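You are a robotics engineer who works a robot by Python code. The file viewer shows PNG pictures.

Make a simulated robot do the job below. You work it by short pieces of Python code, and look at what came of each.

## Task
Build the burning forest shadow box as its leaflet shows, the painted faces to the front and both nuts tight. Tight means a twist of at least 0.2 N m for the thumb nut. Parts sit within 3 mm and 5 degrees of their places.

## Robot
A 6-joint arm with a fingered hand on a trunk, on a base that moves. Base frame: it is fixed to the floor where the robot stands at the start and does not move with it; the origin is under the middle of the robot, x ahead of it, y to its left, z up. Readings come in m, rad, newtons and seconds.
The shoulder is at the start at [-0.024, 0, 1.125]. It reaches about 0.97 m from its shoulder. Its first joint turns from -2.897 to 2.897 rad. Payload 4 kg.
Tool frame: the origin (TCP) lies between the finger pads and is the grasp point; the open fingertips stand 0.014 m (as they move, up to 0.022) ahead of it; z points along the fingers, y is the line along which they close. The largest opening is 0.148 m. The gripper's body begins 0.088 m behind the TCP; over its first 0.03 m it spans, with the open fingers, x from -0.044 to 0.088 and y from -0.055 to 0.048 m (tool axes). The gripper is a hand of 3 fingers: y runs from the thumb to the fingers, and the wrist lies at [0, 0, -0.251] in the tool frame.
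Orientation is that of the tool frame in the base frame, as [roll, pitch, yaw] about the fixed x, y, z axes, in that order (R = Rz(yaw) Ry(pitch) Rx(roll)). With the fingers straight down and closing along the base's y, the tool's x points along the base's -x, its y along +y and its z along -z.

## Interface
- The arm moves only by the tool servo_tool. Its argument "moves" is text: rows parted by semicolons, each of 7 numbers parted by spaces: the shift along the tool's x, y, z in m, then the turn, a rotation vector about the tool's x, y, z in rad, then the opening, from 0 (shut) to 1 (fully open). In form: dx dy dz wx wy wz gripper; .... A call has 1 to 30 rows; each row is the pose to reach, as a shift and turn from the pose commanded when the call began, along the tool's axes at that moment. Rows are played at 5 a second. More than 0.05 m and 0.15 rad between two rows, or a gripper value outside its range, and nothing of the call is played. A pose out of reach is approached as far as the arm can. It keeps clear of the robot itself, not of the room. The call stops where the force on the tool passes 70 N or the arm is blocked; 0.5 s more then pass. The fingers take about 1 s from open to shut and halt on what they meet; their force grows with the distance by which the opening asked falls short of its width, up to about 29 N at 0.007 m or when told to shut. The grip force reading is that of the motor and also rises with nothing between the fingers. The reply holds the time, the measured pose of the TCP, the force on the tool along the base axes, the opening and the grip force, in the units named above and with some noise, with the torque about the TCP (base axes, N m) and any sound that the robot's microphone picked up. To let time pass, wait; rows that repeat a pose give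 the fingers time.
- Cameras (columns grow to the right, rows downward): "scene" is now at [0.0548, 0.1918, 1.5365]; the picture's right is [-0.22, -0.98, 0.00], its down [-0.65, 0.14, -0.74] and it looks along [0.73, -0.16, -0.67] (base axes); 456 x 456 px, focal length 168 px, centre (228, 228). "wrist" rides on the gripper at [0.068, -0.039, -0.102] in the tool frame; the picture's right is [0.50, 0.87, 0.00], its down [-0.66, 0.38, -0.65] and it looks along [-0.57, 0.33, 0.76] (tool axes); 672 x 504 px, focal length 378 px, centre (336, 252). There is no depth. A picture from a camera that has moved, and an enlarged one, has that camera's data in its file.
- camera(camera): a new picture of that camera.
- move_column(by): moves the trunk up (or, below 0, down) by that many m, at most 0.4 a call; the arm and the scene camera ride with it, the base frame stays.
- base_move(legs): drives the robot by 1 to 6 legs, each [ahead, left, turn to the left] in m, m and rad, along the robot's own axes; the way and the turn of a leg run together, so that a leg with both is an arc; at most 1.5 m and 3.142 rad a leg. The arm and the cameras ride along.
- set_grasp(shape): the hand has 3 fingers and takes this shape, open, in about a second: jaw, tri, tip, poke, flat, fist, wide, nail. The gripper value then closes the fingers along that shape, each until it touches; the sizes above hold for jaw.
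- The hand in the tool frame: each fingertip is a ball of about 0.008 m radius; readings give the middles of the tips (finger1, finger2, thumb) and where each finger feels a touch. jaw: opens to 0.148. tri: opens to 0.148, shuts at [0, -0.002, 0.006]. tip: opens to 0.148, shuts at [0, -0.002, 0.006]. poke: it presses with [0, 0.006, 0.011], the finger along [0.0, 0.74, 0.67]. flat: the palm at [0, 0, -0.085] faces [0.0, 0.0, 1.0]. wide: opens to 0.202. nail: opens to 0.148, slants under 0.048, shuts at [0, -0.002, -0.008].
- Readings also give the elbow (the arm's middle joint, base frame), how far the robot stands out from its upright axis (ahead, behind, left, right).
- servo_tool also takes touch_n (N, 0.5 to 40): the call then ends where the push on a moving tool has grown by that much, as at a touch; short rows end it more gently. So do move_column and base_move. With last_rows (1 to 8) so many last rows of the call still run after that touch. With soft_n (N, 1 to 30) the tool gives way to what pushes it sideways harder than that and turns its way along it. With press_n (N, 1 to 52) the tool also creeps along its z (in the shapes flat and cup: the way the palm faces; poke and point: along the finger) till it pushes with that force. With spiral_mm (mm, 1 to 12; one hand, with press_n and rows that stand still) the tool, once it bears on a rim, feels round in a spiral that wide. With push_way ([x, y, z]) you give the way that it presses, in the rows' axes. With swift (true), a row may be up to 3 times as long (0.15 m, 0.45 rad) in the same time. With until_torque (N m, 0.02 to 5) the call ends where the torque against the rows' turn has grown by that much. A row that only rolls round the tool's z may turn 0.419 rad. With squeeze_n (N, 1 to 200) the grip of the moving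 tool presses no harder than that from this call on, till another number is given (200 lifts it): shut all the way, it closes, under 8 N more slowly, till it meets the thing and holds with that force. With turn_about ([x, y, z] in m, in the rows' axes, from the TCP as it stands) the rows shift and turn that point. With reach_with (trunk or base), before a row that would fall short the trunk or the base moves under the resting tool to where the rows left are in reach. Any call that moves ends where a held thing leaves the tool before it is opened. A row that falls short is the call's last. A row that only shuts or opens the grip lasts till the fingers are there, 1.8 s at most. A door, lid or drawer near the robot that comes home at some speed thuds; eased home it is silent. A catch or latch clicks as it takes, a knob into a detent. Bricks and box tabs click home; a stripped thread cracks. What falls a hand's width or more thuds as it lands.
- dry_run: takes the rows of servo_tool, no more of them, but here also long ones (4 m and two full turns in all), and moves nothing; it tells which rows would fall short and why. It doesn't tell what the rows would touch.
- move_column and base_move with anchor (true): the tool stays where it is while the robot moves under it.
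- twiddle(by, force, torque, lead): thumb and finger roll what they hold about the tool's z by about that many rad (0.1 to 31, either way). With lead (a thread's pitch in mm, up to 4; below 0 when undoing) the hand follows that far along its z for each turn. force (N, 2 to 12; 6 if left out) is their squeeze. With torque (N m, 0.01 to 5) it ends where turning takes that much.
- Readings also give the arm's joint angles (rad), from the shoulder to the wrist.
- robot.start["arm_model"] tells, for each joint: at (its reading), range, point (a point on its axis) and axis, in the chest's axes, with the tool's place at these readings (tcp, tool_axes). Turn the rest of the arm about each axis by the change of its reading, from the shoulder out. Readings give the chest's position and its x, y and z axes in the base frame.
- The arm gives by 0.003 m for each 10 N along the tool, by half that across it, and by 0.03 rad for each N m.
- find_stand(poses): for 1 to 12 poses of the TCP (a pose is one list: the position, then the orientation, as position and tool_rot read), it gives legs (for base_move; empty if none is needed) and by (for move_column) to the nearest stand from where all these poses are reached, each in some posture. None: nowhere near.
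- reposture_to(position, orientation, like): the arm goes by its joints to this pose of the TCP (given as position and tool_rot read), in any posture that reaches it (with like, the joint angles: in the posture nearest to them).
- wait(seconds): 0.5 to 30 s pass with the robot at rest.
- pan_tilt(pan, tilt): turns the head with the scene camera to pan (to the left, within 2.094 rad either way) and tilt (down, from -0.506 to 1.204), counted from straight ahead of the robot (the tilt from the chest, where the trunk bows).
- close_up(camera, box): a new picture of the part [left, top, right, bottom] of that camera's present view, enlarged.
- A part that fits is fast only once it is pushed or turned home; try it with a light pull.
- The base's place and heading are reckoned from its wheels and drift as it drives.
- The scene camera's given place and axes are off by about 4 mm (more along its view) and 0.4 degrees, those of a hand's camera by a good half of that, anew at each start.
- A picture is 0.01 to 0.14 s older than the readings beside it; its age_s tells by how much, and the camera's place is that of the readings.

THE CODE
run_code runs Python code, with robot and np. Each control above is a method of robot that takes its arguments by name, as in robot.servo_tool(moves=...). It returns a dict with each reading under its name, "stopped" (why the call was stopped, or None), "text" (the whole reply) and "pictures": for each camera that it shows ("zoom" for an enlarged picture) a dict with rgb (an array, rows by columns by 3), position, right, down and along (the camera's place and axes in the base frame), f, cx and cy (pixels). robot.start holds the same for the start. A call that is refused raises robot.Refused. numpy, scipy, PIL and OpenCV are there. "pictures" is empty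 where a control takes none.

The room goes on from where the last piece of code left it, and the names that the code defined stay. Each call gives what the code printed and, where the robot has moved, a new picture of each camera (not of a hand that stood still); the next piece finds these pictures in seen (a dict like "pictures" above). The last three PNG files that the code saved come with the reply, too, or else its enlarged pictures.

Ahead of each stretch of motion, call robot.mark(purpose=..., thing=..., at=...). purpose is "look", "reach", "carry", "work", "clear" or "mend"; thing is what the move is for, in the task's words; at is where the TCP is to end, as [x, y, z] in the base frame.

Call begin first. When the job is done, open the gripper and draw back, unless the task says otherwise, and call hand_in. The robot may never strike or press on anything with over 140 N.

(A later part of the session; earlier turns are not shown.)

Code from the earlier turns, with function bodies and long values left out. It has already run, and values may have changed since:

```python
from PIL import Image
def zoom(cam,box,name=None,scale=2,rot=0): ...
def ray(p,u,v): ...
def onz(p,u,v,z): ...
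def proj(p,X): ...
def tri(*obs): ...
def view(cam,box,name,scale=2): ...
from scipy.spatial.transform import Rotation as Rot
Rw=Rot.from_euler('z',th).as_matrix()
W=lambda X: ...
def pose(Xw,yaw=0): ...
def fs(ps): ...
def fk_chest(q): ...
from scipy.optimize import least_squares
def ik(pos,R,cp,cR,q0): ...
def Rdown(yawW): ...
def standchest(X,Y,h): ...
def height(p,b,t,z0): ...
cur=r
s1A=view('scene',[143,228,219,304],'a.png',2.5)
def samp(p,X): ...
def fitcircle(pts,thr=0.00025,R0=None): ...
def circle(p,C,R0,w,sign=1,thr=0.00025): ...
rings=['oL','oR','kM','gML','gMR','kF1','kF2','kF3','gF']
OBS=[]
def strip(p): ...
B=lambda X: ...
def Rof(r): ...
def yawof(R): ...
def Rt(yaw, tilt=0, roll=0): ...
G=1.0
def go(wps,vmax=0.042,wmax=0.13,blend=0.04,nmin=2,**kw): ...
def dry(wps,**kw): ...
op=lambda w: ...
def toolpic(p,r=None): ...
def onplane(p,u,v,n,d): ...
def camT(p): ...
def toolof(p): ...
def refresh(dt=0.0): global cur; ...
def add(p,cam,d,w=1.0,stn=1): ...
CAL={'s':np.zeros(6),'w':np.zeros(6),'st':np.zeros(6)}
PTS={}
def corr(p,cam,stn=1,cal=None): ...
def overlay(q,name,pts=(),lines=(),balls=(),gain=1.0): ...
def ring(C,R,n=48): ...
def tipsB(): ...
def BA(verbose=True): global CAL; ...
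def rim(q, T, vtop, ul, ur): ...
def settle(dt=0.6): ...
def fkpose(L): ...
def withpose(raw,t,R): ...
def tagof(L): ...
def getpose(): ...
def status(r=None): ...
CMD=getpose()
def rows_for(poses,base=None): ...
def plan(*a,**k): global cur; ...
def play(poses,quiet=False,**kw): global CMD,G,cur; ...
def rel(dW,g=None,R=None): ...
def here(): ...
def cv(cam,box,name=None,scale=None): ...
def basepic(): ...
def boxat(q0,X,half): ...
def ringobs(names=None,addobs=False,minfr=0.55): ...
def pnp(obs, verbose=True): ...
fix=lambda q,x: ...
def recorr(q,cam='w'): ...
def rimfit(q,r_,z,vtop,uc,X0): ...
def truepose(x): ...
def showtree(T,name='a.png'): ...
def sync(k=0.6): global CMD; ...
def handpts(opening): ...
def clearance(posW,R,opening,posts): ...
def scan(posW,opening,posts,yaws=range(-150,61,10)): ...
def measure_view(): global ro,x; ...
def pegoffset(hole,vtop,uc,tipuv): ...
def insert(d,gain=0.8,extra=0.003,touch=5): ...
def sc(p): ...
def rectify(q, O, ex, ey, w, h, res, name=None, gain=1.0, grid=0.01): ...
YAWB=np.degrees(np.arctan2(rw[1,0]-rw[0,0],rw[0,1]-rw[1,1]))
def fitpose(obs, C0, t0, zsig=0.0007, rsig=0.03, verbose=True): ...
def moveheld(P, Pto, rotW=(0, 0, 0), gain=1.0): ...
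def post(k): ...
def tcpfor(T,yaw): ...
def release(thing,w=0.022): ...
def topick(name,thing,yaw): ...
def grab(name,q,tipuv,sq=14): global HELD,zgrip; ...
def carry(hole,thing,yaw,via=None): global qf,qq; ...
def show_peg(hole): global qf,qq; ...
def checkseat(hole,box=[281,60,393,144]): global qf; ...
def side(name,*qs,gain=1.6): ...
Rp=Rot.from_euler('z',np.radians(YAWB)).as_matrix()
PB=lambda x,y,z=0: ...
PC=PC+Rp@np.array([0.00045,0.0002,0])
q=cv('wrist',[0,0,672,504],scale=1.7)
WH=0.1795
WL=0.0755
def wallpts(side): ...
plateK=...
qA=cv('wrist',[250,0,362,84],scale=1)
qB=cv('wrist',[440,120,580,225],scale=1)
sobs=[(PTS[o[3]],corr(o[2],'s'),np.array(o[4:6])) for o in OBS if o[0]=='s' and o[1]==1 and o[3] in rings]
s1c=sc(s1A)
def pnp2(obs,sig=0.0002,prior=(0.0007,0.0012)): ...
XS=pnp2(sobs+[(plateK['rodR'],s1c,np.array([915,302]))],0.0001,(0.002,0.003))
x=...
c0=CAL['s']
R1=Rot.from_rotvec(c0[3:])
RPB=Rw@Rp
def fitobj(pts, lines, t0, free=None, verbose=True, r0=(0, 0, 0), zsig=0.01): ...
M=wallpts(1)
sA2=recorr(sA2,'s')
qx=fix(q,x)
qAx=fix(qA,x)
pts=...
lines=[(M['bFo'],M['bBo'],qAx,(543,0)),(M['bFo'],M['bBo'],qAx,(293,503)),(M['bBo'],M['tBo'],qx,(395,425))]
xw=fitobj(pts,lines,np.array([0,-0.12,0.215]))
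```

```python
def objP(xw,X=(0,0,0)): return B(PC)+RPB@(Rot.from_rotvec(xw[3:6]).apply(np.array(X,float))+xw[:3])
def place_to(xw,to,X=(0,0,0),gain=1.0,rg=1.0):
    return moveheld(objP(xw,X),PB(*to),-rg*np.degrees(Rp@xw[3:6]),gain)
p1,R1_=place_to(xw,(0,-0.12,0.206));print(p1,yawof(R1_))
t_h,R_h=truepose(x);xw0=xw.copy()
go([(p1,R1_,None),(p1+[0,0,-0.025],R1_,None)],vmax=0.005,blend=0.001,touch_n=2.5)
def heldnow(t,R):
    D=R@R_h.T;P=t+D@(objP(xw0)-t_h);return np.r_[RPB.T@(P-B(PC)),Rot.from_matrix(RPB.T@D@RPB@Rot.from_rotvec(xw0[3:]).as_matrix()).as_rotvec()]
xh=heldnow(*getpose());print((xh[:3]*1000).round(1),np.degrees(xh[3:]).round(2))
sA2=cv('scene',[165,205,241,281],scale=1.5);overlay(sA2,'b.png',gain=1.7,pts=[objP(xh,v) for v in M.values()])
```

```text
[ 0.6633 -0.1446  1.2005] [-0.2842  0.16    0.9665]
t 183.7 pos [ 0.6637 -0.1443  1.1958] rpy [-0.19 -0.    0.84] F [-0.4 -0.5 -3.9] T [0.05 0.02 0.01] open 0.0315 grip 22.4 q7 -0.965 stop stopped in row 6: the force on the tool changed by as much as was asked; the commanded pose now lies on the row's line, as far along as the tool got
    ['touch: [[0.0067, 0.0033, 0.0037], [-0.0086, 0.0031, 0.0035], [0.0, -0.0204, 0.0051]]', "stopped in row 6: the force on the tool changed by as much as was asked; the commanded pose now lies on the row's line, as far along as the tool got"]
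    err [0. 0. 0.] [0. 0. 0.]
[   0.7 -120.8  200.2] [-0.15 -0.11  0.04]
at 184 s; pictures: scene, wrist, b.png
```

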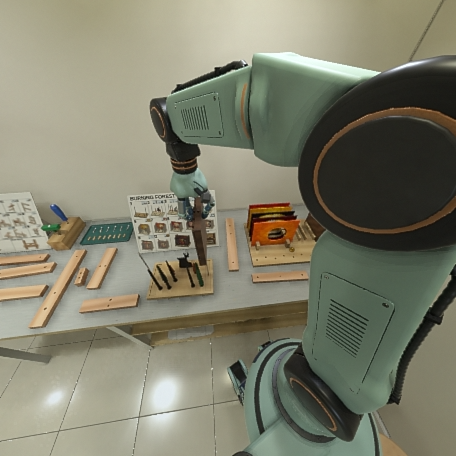

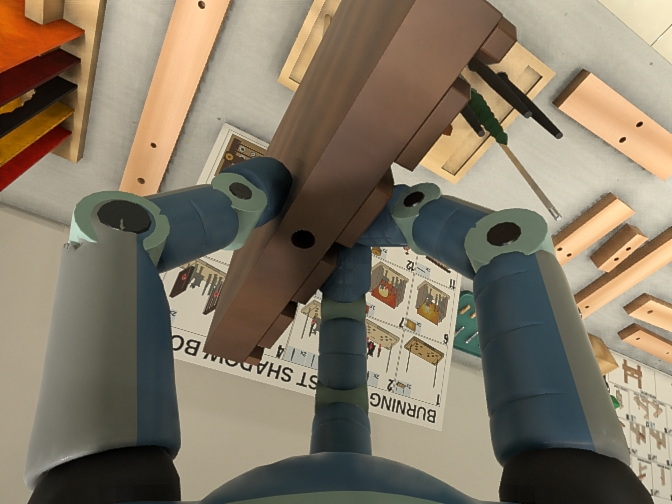

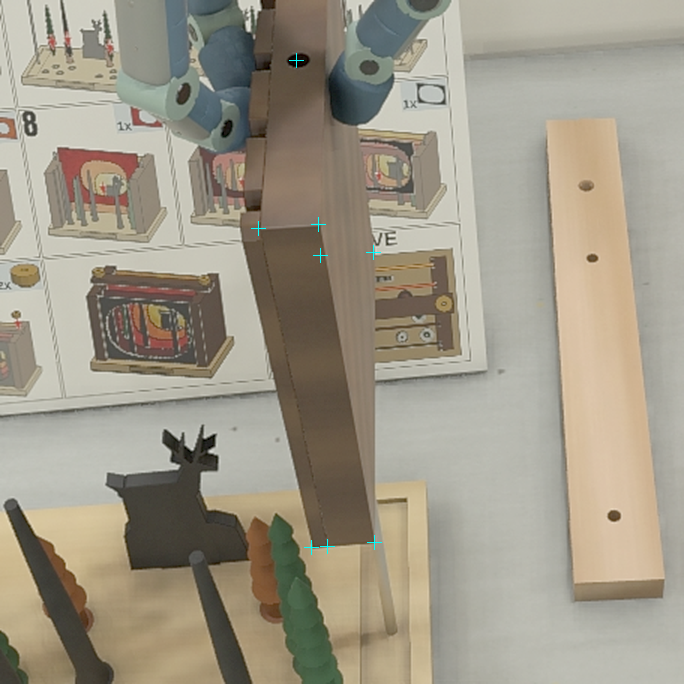

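```python
def pair(name,q1,q2,gain=1.3,pts=()):
    overlay(q1,'t1.bmp',pts=pts,gain=gain);overlay(q2,'t2.bmp',pts=pts,gain=gain)
    Image.fromarray(np.hstack([np.array(Image.open(f)) for f in('t1.bmp','t2.bmp')])).save(name)
qA=cv('wrist',[250,0,362,84+14],scale=1);qB=cv('wrist',[440,130,580,235],scale=1);pair('a.png',qA,qB)
print({k:(proj(qA,v).round(1),proj(qB,v).round(1)) for k,v in plateK.items() if k in('BR','BL','rodL')},proj(qA,PB(0,-0.12,-0.0055)))
sA2=cv('scene',[165,205,241,281],scale=2.5);a_=(255*(sA2['rgb']/255.)**(1/1.7)).astype(np.uint8)
Image.fromarray(np.hstack([a_[60:460,350:650],a_[740:1140,450:750]])).resize((1200,800),Image.LANCZOS).save('b.png')
```

```text
{'BR': (array([186. , 414.6]), array([-783.3, -237. ])), 'BL': (array([1101.4,  947.7]), array([ 71.1, 260.5])), 'rodL': (array([1635.3, 1124. ]), array([569.5, 425.1]))} [445.2777  82.5787]
at 184 s; pictures: a.png, b.png
```

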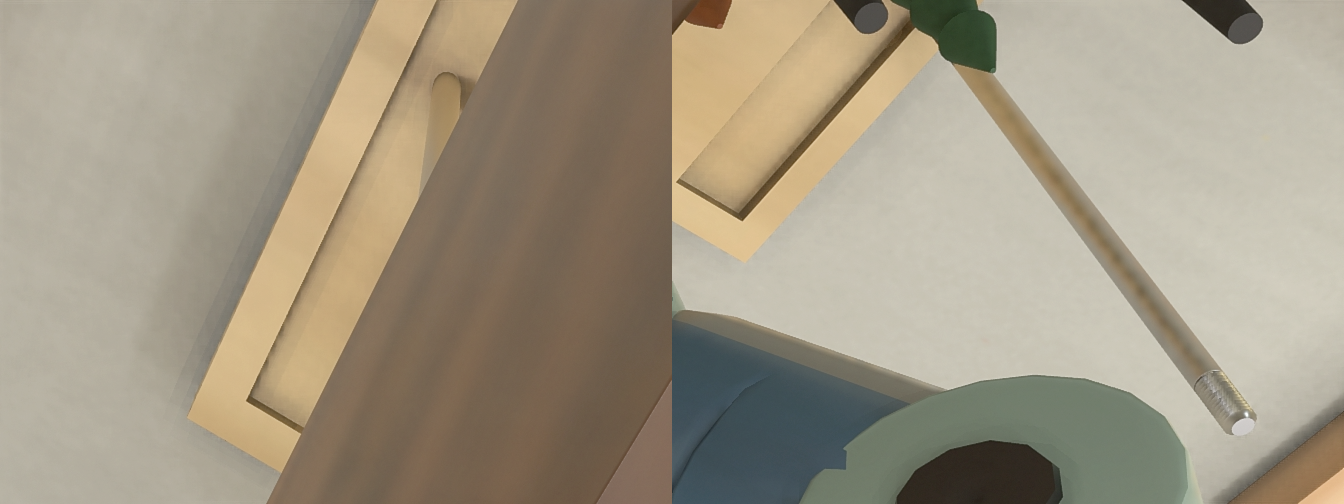

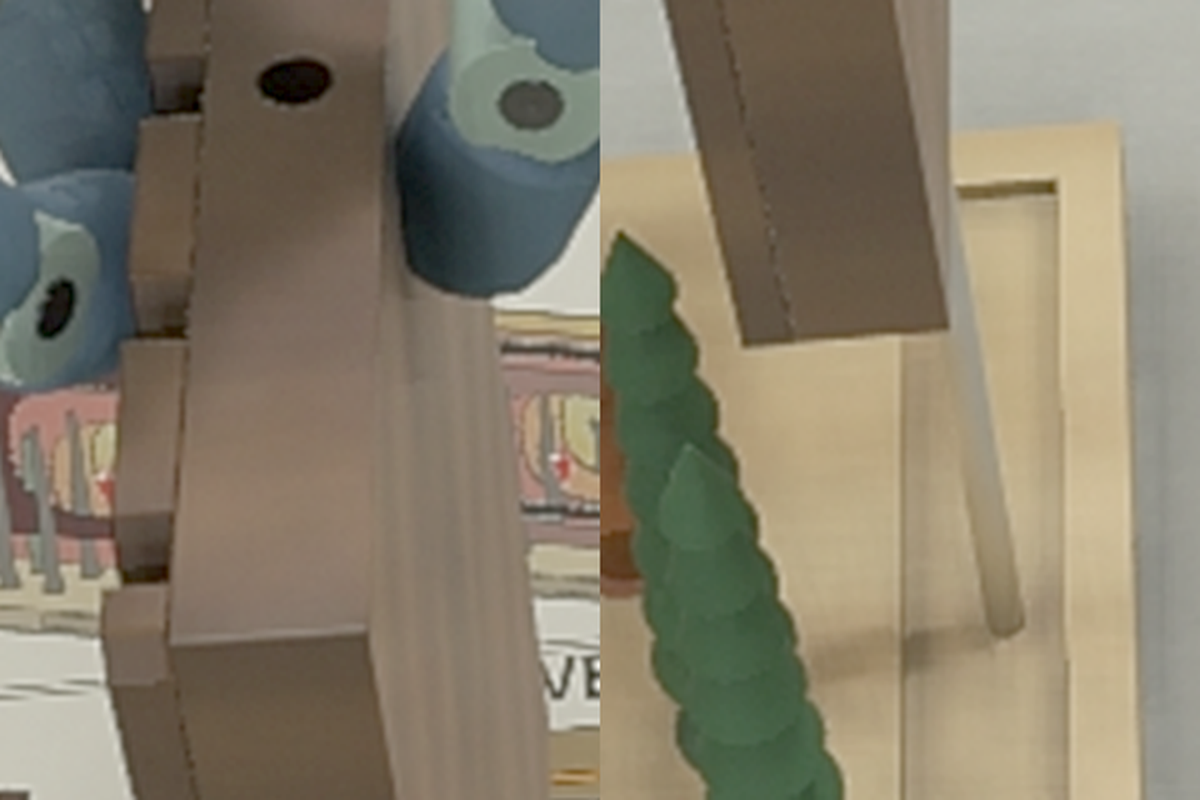

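```python
x=pnp2([(plateK['BR'],qA,(188,416)),(plateK['BL'],qB,(745-672,262)),(plateK['rodL'],qB,(1243-672,426)),(PB(0,-0.12,-0.0055),qA,(446,85))])
q=cv('wrist',[0,0,672,504],scale=1.7);qx=fix(q,x);qAx=fix(qA,x)
for WL,WH in [(0.0755,0.1795),(0.075,0.1795),(0.075,0.181),(0.075,0.178),(0.0745,0.179)]:
    M=wallpts(1);print(WL,WH)
    pts=[(M[k],sA2,uv) for k,uv in dict(hole=(497.5,100.5),tFo=(534,374),tFi=(435,381),bFo=(624.5,904.5),bFi=(548,910.5),bFr=(522,913.5)).items()]+[(M[k],qx,uv) for k,uv in dict(hole=(515,406),tBo=(346,595),tBi=(416,614),tFi=(853,28)).items()]
    lines=[(M['bFo'],M['bBo'],qAx,(517,0)),(M['bFo'],M['bBo'],qAx,(266,503)),(M['bBo'],M['tBo'],qx,(395,425))]
    xw=fitobj(pts,lines,np.array([0,-0.12,0.2]))
print(W(truepose(x)[0]))
```

```text
pnp2 [ 0.01 -0.03 -0.06  0.64 -0.83  0.1 ] res mm [-0.1   0.13 -0.13 -0.11  0.04  0.05  0.18 -0.09]
0.0755 0.1795
pose mm [   0.68 -120.83  200.22] deg [-0.07 -0.16  0.11] +- [0.23 0.12 0.21] [0.05 0.07 0.08] 
res mm [-0.11  0.41  0.15  0.16 -0.26  0.12  0.37  0.22 -0.08  0.29 -0.13  0.08 -0.07  0.05 -0.28  0.3  -0.73  0.71 -0.21  0.21  0.14 -0.03 -1.01]
0.075 0.1795
pose mm [   0.12 -120.88  200.58] deg [-0.05 -0.17  0.09] +- [0.2  0.12 0.18] [0.04 0.06 0.07] 
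res mm [-0.07  0.52  0.19 -0.01 -0.23 -0.06  0.36  0.09 -0.1   0.15 -0.15 -0.05  0.09 -0.16 -0.18  0.02 -0.53  0.46 -0.08  0.14  0.15 -0.   -1.04]
0.075 0.181
pose mm [   1.09 -120.74  199.1 ] deg [-0.01 -0.44  0.05] +- [0.23 0.12 0.23] [0.04 0.07 0.08] 
res mm [-0.09  0.42  0.16  0.14 -0.25  0.07  0.34  0.24 -0.06  0.28 -0.1   0.06  0.04 -0.06 -0.34  0.38 -0.68  0.84 -0.24  0.25  0.1  -0.02 -0.99]
0.075 0.178
pose mm [  -0.87 -121.02  202.13] deg [-0.09  0.1   0.13] +- [0.21 0.12 0.18] [0.05 0.07 0.07] 
res mm [-0.05  0.57  0.22 -0.19 -0.21 -0.22  0.38 -0.08 -0.14  0.   -0.21 -0.2   0.12 -0.25 -0.04 -0.3  -0.4   0.12  0.1   0.    0.19  0.02 -1.07]
0.0745 0.179
pose mm [  -0.8  -120.98  201.48] deg [-0.04 -0.09  0.08] +- [0.22 0.12 0.19] [0.05 0.07 0.07] 
res mm [-0.01  0.63  0.24 -0.26 -0.2  -0.31  0.35 -0.09 -0.14 -0.03 -0.2  -0.24  0.23 -0.4  -0.05 -0.36 -0.31  0.11  0.12  0.01  0.16  0.04 -1.06]
[ 0.6636 -0.1445  1.1958]
at 184 s; pictures: 443_zoom.png
```

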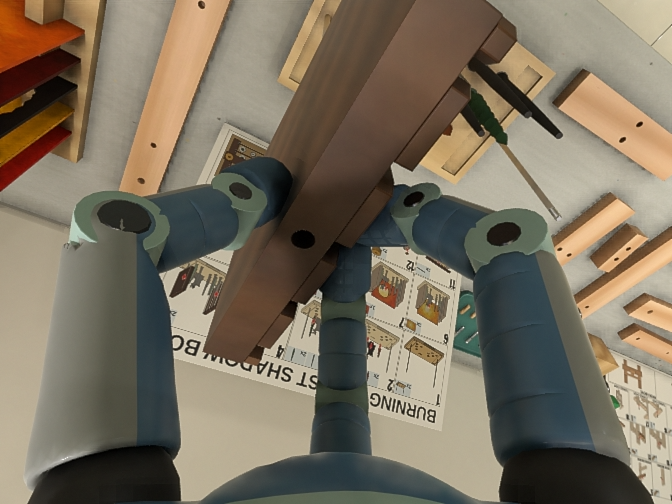

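```python
WL,WH=0.075,0.179;M=wallpts(1)
pts=[(M[k],sA2,uv) for k,uv in dict(hole=(497.5,100.5),tFo=(534,374),tFi=(435,381),bFo=(624.5,904.5),bFi=(548,910.5),bFr=(522,913.5)).items()]+[(M[k],qx,uv) for k,uv in dict(hole=(515,406),tBo=(346,595),tBi=(416,614),tFi=(853,28)).items()]
xw=fitobj(pts,[(M['bFo'],M['bBo'],qAx,(517,0)),(M['bFo'],M['bBo'],qAx,(266,503))],np.array([0,-0.12,0.2]),verbose=False);xw0=xw.copy();t_h,R_h=truepose(x)
play([rel([0,0.0009,0.0003]),rel([0,0.0009,-0.001]),rel([0,0.0009,-0.003]),rel([0,0.0009,-0.006]),rel([0,0.0009,-0.010]),rel([0,0.0009,-0.015]),rel([0,0.0009,-0.02])],touch_n=4)
xh=heldnow(*getpose());print((xh[:3]*1000).round(1),np.degrees(xh[3:]).round(2))
```

```text
t 185.7 pos [ 0.6644 -0.1432  1.1821] rpy [-0.17 -0.    0.8 ] F [ 0.6  0.4 -1.9] T [ 0.01  0.04 -0.01] open 0.0315 grip 22.6 q7 -0.963 stop stopped in row 7: the force on the tool changed by as much as was asked; the commanded pose now lies on the row's line, as far along as the tool got
    ['touch: [[0.0071, 0.0029, 0.0052], [-0.0075, 0.0026, 0.0041], [0.0001, -0.0206, 0.0058]]', "stopped in row 7: the force on the tool changed by as much as was asked; the commanded pose now lies on the row's line, as far along as the tool got"]
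    err [0. 0. 0.] [0. 0. 0.]
[   0.7 -119.3  187.4] [ 0.01 -0.09  0.18]
at 186 s; pictures: scene, wrist
```

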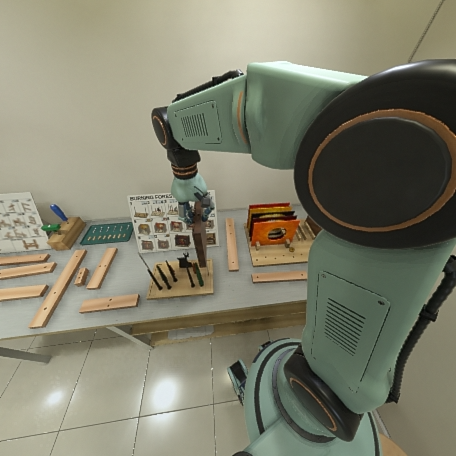

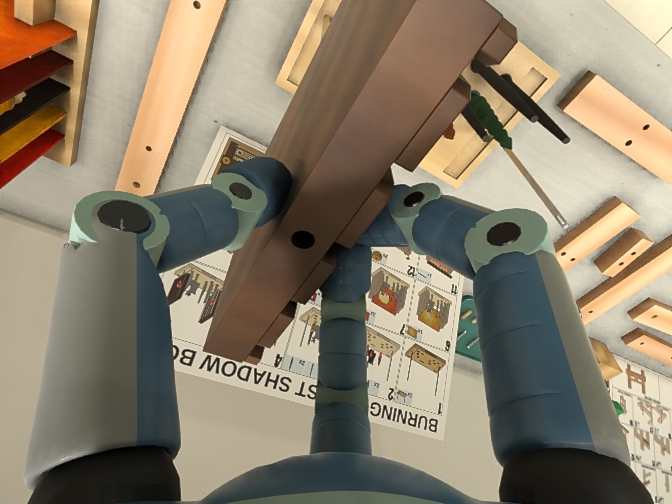

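```python
dd=np.array([-0.0004,-0.0004,0])
play([rel(dd+[0,0,0.0006]),rel(dd+[0,0,0]),rel(dd+[0,0,-0.002]),rel(dd+[0,0,-0.005]),rel(dd+[0,0,-0.009]),rel(dd+[0,0,-0.014]),rel(dd+[0,0,-0.019])],touch_n=5)
xh=heldnow(*getpose());print((xh[:3]*1000).round(1),np.degrees(xh[3:]).round(2))
```

```text
t 187.2 pos [ 0.6631 -0.143   1.1812] rpy [-0.19  0.05  0.86] F [ 0.1 -0.3 -4.4] T [ 0.03 -0.01 -0.01] open 0.0315 grip 23.3 q7 -0.962 stop stopped in row 5: the force on the tool changed by as much as was asked; the commanded pose now lies on the row's line, as far along as the tool got
    ['touch: [[0.0076, 0.0029, 0.0045], [-0.0085, 0.0038, 0.0043], [0.0003, -0.0212, 0.0037]]', "stopped in row 5: the force on the tool changed by as much as was asked; the commanded pose now lies on the row's line, as far along as the tool got"]
    err [0. 0. 0.] [0. 0. 0.]
[  -0.8 -119.2  186.5] [-0.01 -0.04  0.24]
at 187 s; pictures: scene, wrist
```

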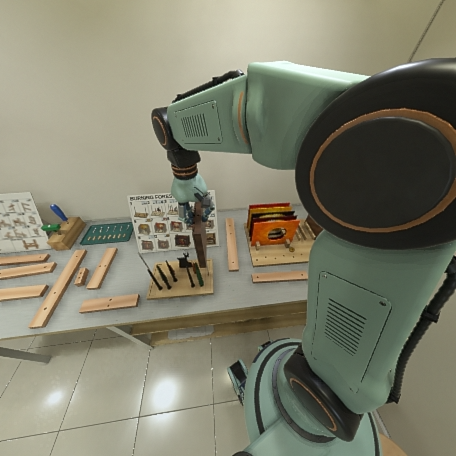

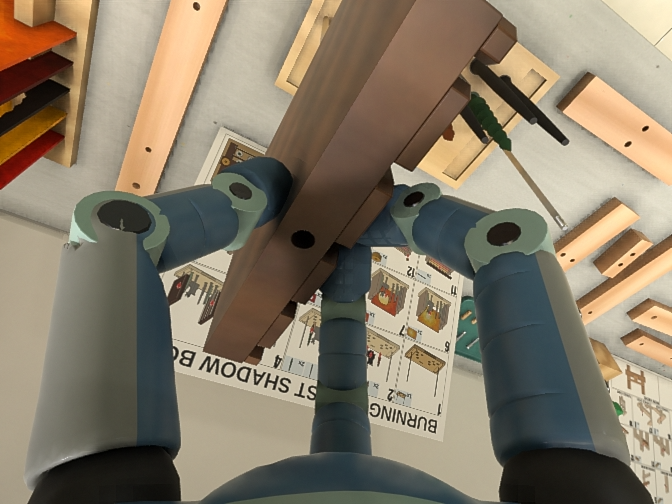

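```python
dd=np.array([0.0004,-0.0006,0])
play([rel(dd)]*2,press_n=5,spiral_mm=2)
xh=heldnow(*getpose());print((xh[:3]*1000).round(1),np.degrees(xh[3:]).round(2))
```

```text
t 199.4 pos [ 0.6627 -0.144   1.102 ] rpy [-0.16  0.01  0.9 ] F [-0.1  0.5 -4.4] T [ 0.06 -0.02 -0.02] open 0.0315 grip 22.9 q7 -0.962 stop None
    ['mean force: [0.04, 0.07, -3.85]', 'touch: [[0.0074, 0.0035, 0.0039], [-0.0082, 0.0026, 0.004], [-0.0003, -0.0214, 0.0052]]']
    err [0. 0. 0.] [0. 0. 0.]
[  -1.1 -120.1  107.2] [ 0.01 -0.08  0.27]
at 199 s; pictures: scene, wrist
```

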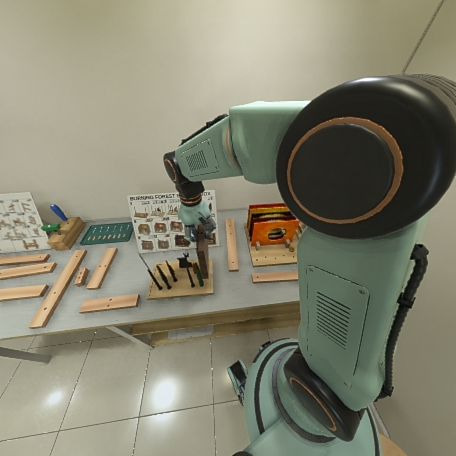

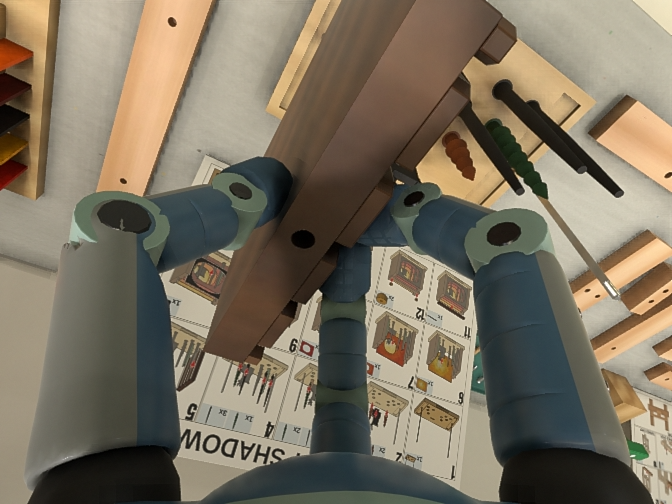

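```python
Rn=Rot.from_euler('z',np.radians(-0.2)).as_matrix()@CMD[1];h0=W(CMD[0])
go([(h0+[0.0004,0,-0.103],Rn,None)],vmax=0.02,touch_n=6)
xh=heldnow(*getpose());print((xh[:3]*1000).round(1),np.degrees(xh[3:]).round(2))
qA=cv('wrist',[215,0,385,255],scale=1.5);overlay(qA,'a.png',gain=1.3,lines=[[PB(a,b) for a,b in [(-0.0767,-0.1295),(0.0767,-0.1295),(0.0767,-0.1042)]]])
sA2=cv('scene',[165,230,241,306],scale=2);overlay(sA2,'b.png',gain=1.7,pts=[objP(xh,v) for v in M.values()])
```

```text
t 203.9 pos [ 0.6627 -0.1441  0.9984] rpy [-0.17  0.09  0.79] F [ 0.1  1.2 -3.1] T [0.06 0.03 0.03] open 0.0315 grip 21.5 q7 -0.956 stop None
    ['touch: [[0.0075, 0.003, 0.0043], [-0.0078, 0.0031, 0.0041], [0.0004, -0.0206, 0.005]]']
    err [-0.4 -0.1 -0.5] [-0.    0.08  0.09]
[  -1.4 -120.3    3.7] [0.01 0.   0.17]
at 204 s; pictures: scene, wrist, a.png, b.png
```

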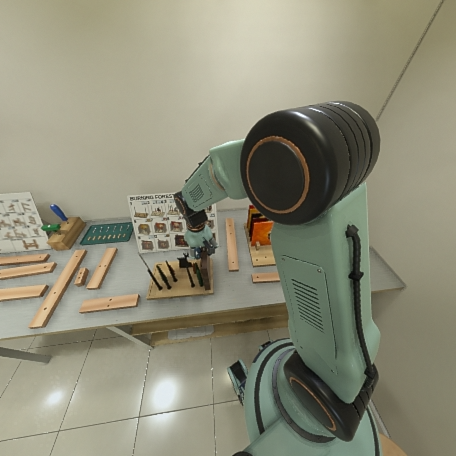

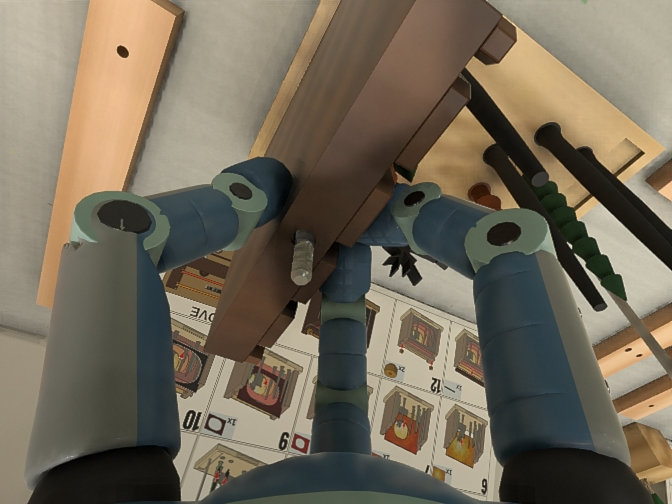

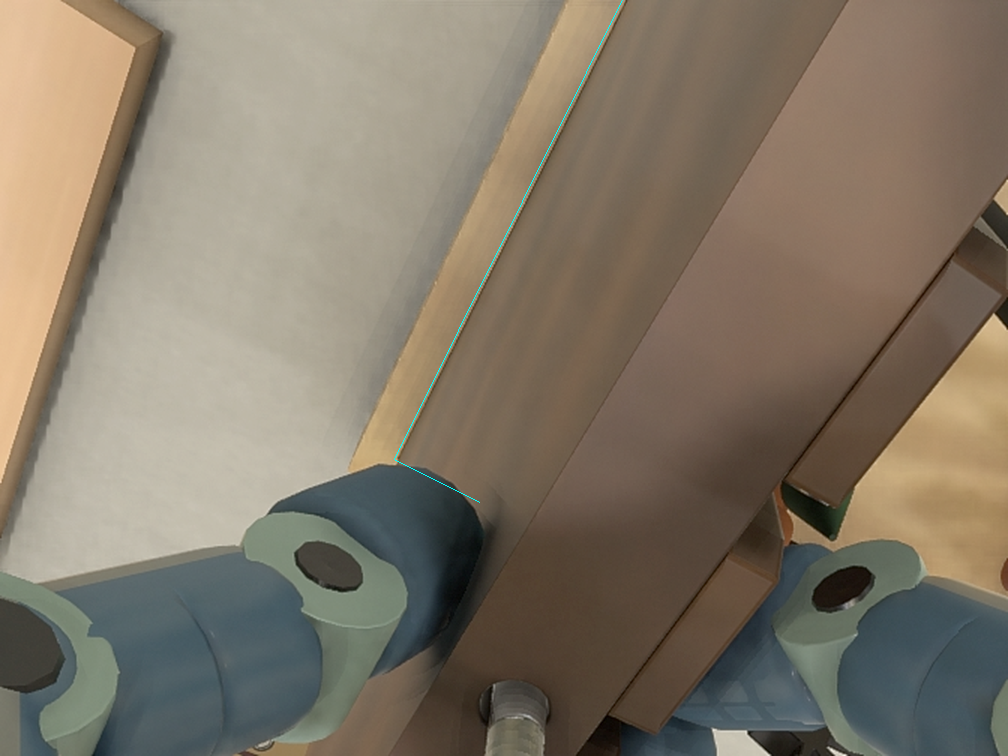

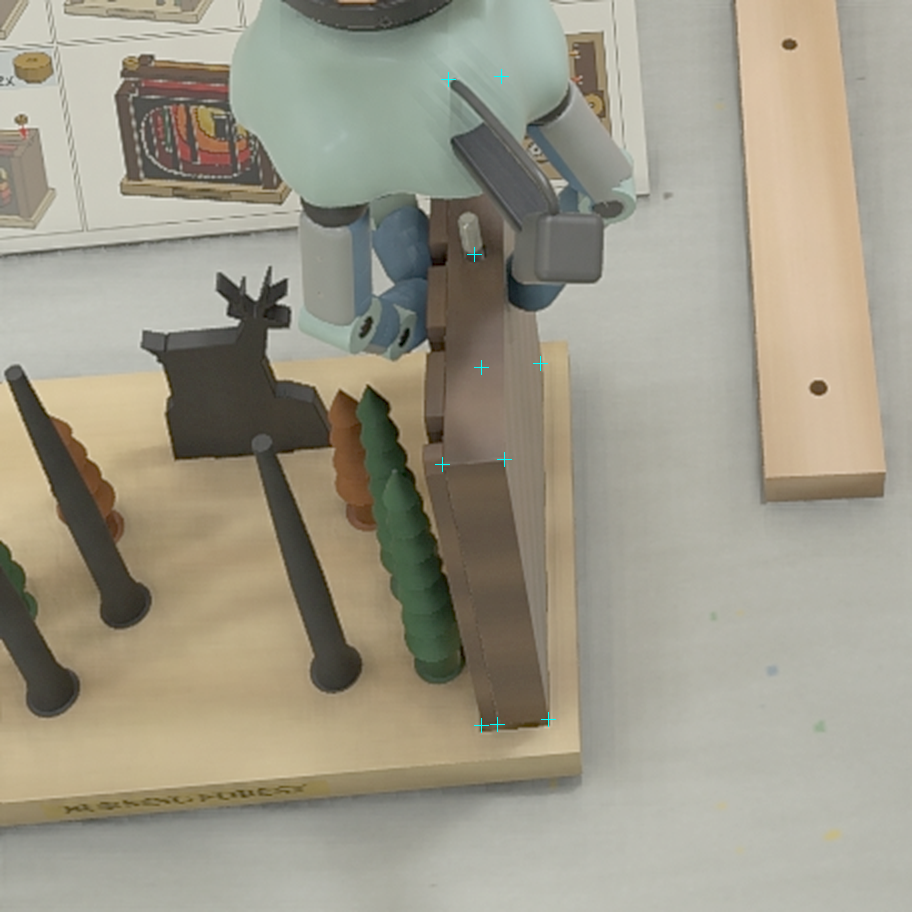

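```python
h0=W(CMD[0])
go([(h0+[0.0004,0,-0.013],CMD[1],None)],vmax=0.003,touch_n=8)
xh=heldnow(*getpose());print((xh[:3]*1000).round(1),np.degrees(xh[3:]).round(2))
sA2=cv('scene',[165,230,241,306],scale=1.5);overlay(sA2,'b.png',gain=1.7,pts=[objP(xh,v) for v in M.values()])
```

```text
t 206.0 pos [ 0.664  -0.1442  0.9905] rpy [-0.18 -0.    0.79] F [-0.3  0.5 -2.2] T [0.06 0.02 0.03] open 0.0315 grip 22.8 q7 -0.956 stop stopped in row 7: the force on the tool changed by as much as was asked; the commanded pose now lies on the row's line, as far along as the tool got
    ['touch: [[0.0079, 0.0031, 0.0039], [-0.0078, 0.0031, 0.0042], [-0.0004, -0.021, 0.006]]', "stopped in row 7: the force on the tool changed by as much as was asked; the commanded pose now lies on the row's line, as far along as the tool got"]
    err [0. 0. 0.] [0. 0. 0.]
[   0.2 -120.4   -4.2] [-0.   -0.09  0.17]
at 206 s; pictures: scene, wrist, b.png
```

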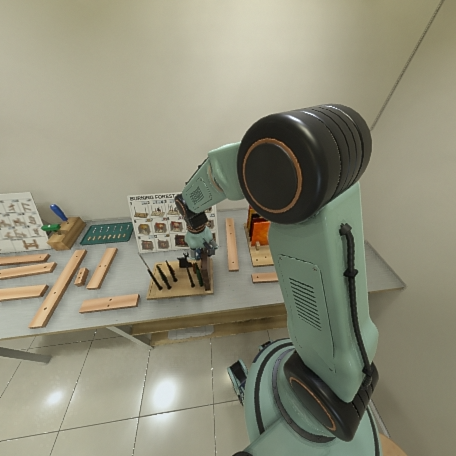

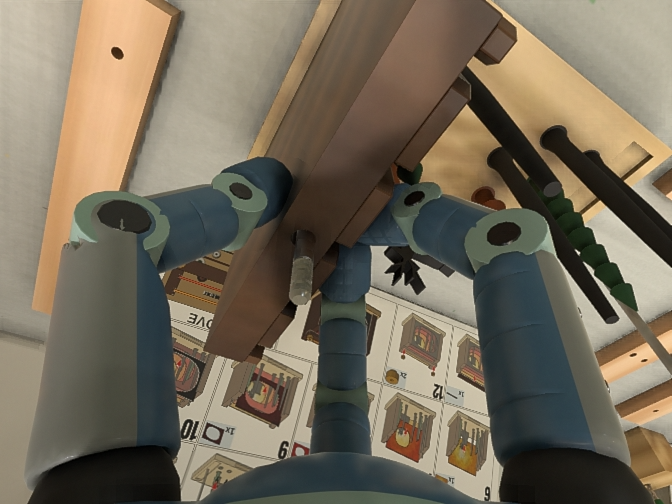

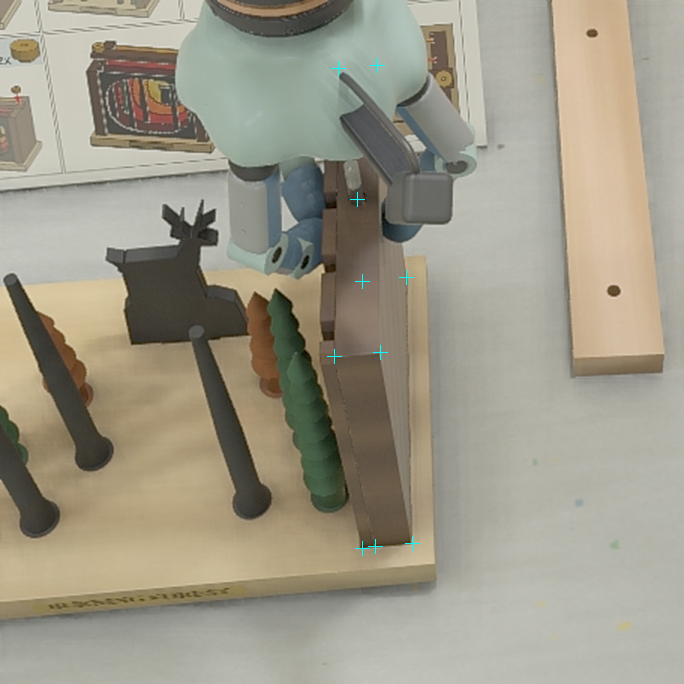

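```python
qrr=cv('wrist',[246,225,358,309],scale=0.8);overlay(qrr,'b.png',gain=1.5,pts=[plateK['rodR'],PB(0,-0.12,0.174)])
release('right side wall',0.05);h0=W(CMD[0])
T=[0.893,-0.7408,0.9825];R2_=Rt(0.9,-15)
wp=[([h0[0],h0[1],1.06],CMD[1],G),([0.85,-0.68,1.06],None,None),([T[0]-0.005,T[1],1.04],R2_,op(0.055)),(T,R2_,op(0.055))]
dry(wp,blend=[0.014,0.03,0.015])
robot.mark(purpose='reach',thing='left side wall',at=list(B(T)))
go(wp,blend=[0.014,0.03,0.015])
q=cv('wrist',[0,0,672,504]);overlay(q,'a.png',gain=1.5,pts=[B([0.894,-0.7463,0.997])])
```

```text
20 rows: every row is in reach
fingertips at the last pose, as now bent (base frame): [[1.024, -0.477, 0.968], [1.076, -0.461, 0.983], [1.064, -0.517, 0.975]]
t 211.7 pos [ 0.8939 -0.7408  0.9802] rpy [ -0.01 -14.95   0.9 ] F [-0.1 -0.5  0.6] T [-0.   -0.01 -0.03] open 0.0553 grip 0.1 q7 -2.306 stop None
    err [ 0.9  0.  -2.3] [-0.01  0.05 -0.  ]
at 212 s; pictures: scene, wrist, b.png, a.png
```

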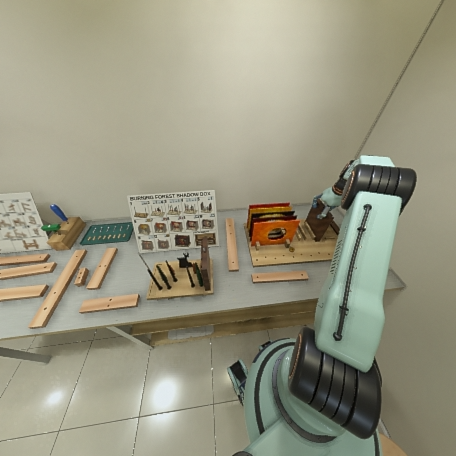

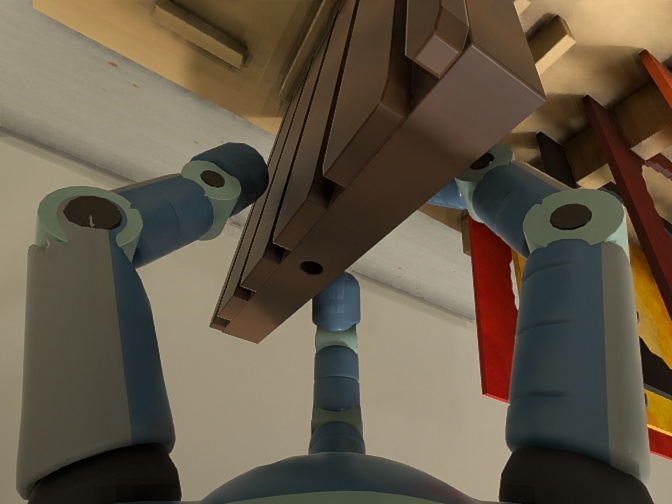

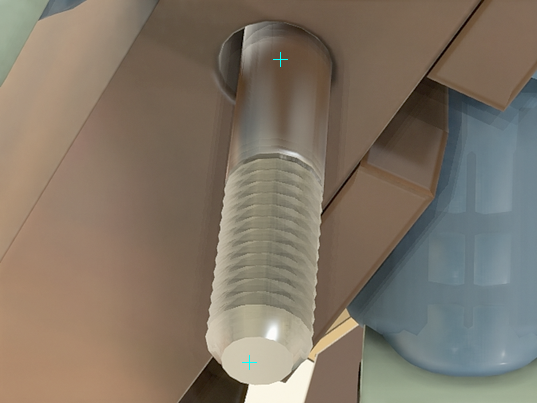

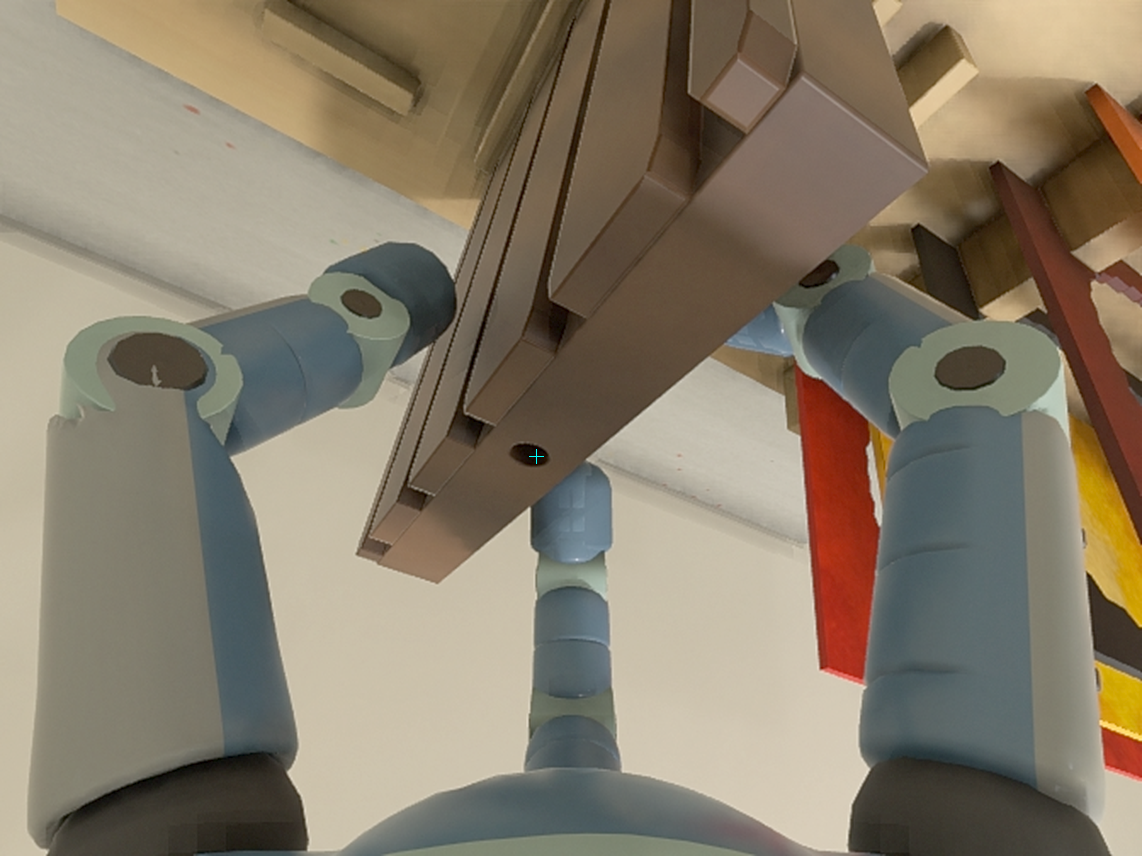

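```python
print([W(onz(q,*uv,0.997)) for uv in [(530,454),(928,170),(803,73),(438,584),(377,564)]])
dd=[0,-0.0008,0]
play([rel(dd,op(0.04)),rel(dd,op(0.026)),rel(dd,op(0.026)),rel(dd,op(0.026))]);print(cur['fingertips'])
robot.mark(purpose='carry',thing='left side wall',at=list(PB(0,0.1265,0.158)))
posew=getpose();h0=W(CMD[0])
go([(h0+[0,0,0.035],CMD[1],None)],vmax=0.012);print(cur['fingertips'])
q=cv('wrist',[0,0,672,504],scale=1.2);overlay(q,'a.png',gain=1.5)
```

```text
[array([ 0.8939, -0.7478,  0.997 ]), array([ 0.8186, -0.7399,  0.997 ]), array([ 0.8186, -0.7573,  0.997 ]), array([ 0.9699, -0.7379,  0.997 ]), array([ 0.9698, -0.7555,  0.997 ])]
t 213.6 pos [ 0.8934 -0.7418  0.9812] rpy [ -0.09 -15.08   0.82] F [ 0.2 -0.1 -0.4] T [ 0.04 -0.02 -0.05] open 0.0322 grip 28.0 q7 -2.307 stop None
    ['mean force: [-0.81, -0.65, 0.26]', 'touch: [[0.0026, 0.0033, 0.002], [-0.0039, 0.0042, 0.0029], [-0.0011, -0.0214, 0.0051]]']
    err [ 0.4 -0.2 -1.3] [-0.09 -0.08 -0.08]
[[0.0054, 0.0074, -0.0004], [-0.0062, 0.0089, 0.0005], [-0.0003, -0.0247, 0.0038]]
t 215.1 pos [ 0.8927 -0.7432  1.0165] rpy [ -0.1  -14.97   0.93] F [ 0.   0.1 -3.3] T [ 0.03  0.02 -0.04] open 0.0323 grip 25.1 q7 -2.29 stop None
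    ['touch: [[0.005, 0.0036, 0.003], [-0.0052, 0.0032, 0.0023], [-0.0005, -0.0225, 0.0054]]']
    err [-0.3 -1.6 -1. ] [-0.1   0.03  0.03]
[[0.0055, 0.0071, -0.0006], [-0.0062, 0.0089, 0.0005], [0.0002, -0.0261, 0.0051]]
at 215 s; pictures: scene, wrist, a.png
```

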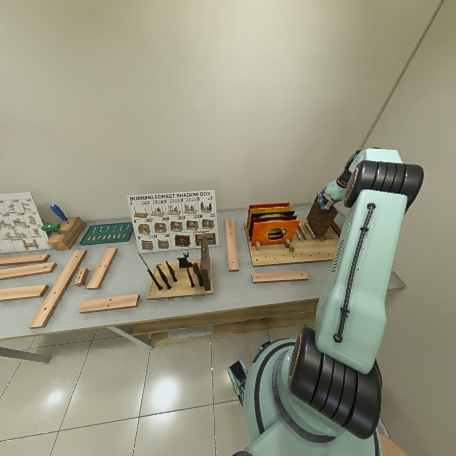

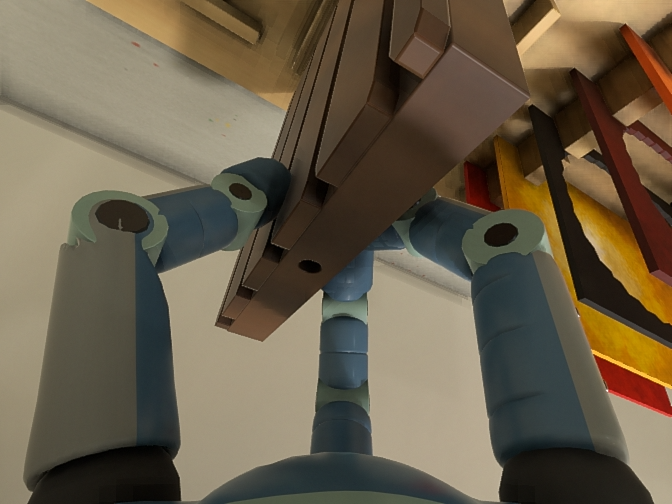

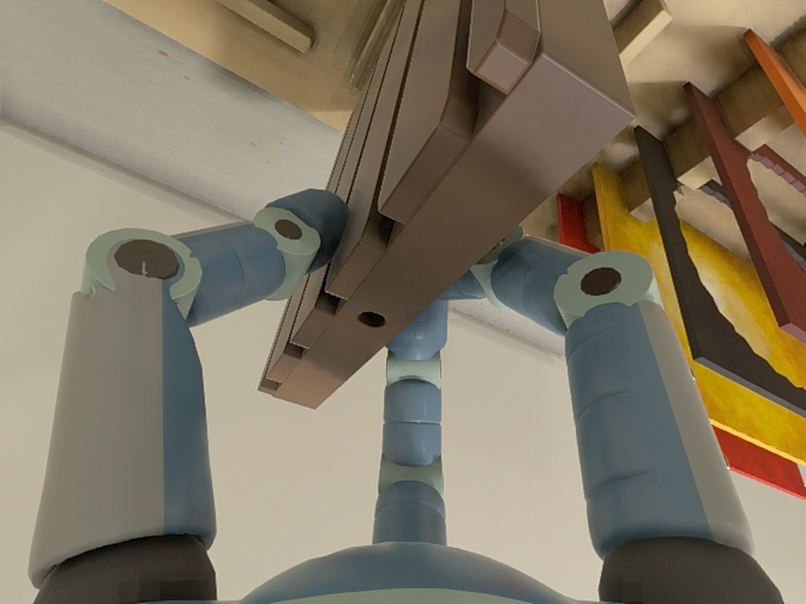

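```python
zt_=0.997+here()[2]-posew[0][2]-0.001
cs=np.array([W(onz(q,*uv,zt_)) for uv in [(372,319),(635,117),(543,51),(315,408),(273,396)]]);print(cs)
yw=np.degrees(np.arctan2(cs[3,1]+cs[4,1]-cs[1,1]-cs[2,1],cs[3,0]+cs[4,0]-cs[1,0]-cs[2,0]));off=cs[0]-here();print(yw,off)
Rn=Rot.from_euler('z',np.radians(YAWB-yw)).as_matrix()@getpose()[1];rL=W(PB(0,0.12));sync(0.6);h0=W(CMD[0])
T=[rL[0]-off[0],rL[1]-off[1],1.2]
wp=[([0.85,h0[1],1.04],None,None),([0.73,-0.73,1.10],None,None),([0.665,-0.42,1.22],None,None),([T[0],-0.05,1.218],Rn,None),(T,Rn,None)]
ps=plan(wp,vmax=0.042,blend=[0.02,0.05,0.05,0.04]);print(len(ps))
print(robot.dry_run(moves=rows_for(ps[:30]))['text'])
play(ps)
q=cv('wrist',[0,0,672,504],scale=1.7);overlay(q,'a.png',gain=1.5,pts=list(plateK.values()));sA2=cv('scene',[100,185,190,275],scale=2.5);overlay(sA2,'b.png',gain=1.7,pts=list(plateK.values()))
```

```text
[[ 0.8955 -0.7498  1.0313]
 [ 0.8193 -0.7436  1.0313]
 [ 0.8198 -0.7616  1.0313]
 [ 0.968  -0.7386  1.0313]
 [ 0.9699 -0.7555  1.0313]]
2.1315825128097767 [ 0.0027 -0.0066  0.0148]
27
would fall short: row 13, 14, 15, 16, 17, 18, 19, 20, 21, 22, 23, 24, 25, 26, 27 (row 13: the arm would meet the robot's body; short by 0.034 m and 0.0 rad; another posture of the arm reaches the last pose; with reach_with the robot looks for a place from which the rows are in reach)
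fingertips at the last pose, as now bent (base frame): [[0.605, 0.264, 1.197], [0.616, 0.268, 1.2], [0.62, 0.233, 1.194]]
t 218.2 pos [ 0.6768 -0.4653  1.2039] rpy [ -0.12 -14.97   0.27] F [-0.2 -1.  -3.4] T [0.03 0.   0.  ] open 0.0317 grip 23.2 q7 -1.899 stop None
    ['touch: [[0.0061, 0.002, 0.0034], [-0.0058, 0.0029, 0.0033], [-0.0008, -0.0223, 0.005]]', "out of reach, approached as far as the arm can: row 13 (row 13: the arm would meet the robot's body; short by 0.033 m and 0.0 rad)"]
    err [  17.3 -555.7    3.9] [-0.02  0.01  0.96]
at 218 s; pictures: scene, wrist, a.png, b.png
```

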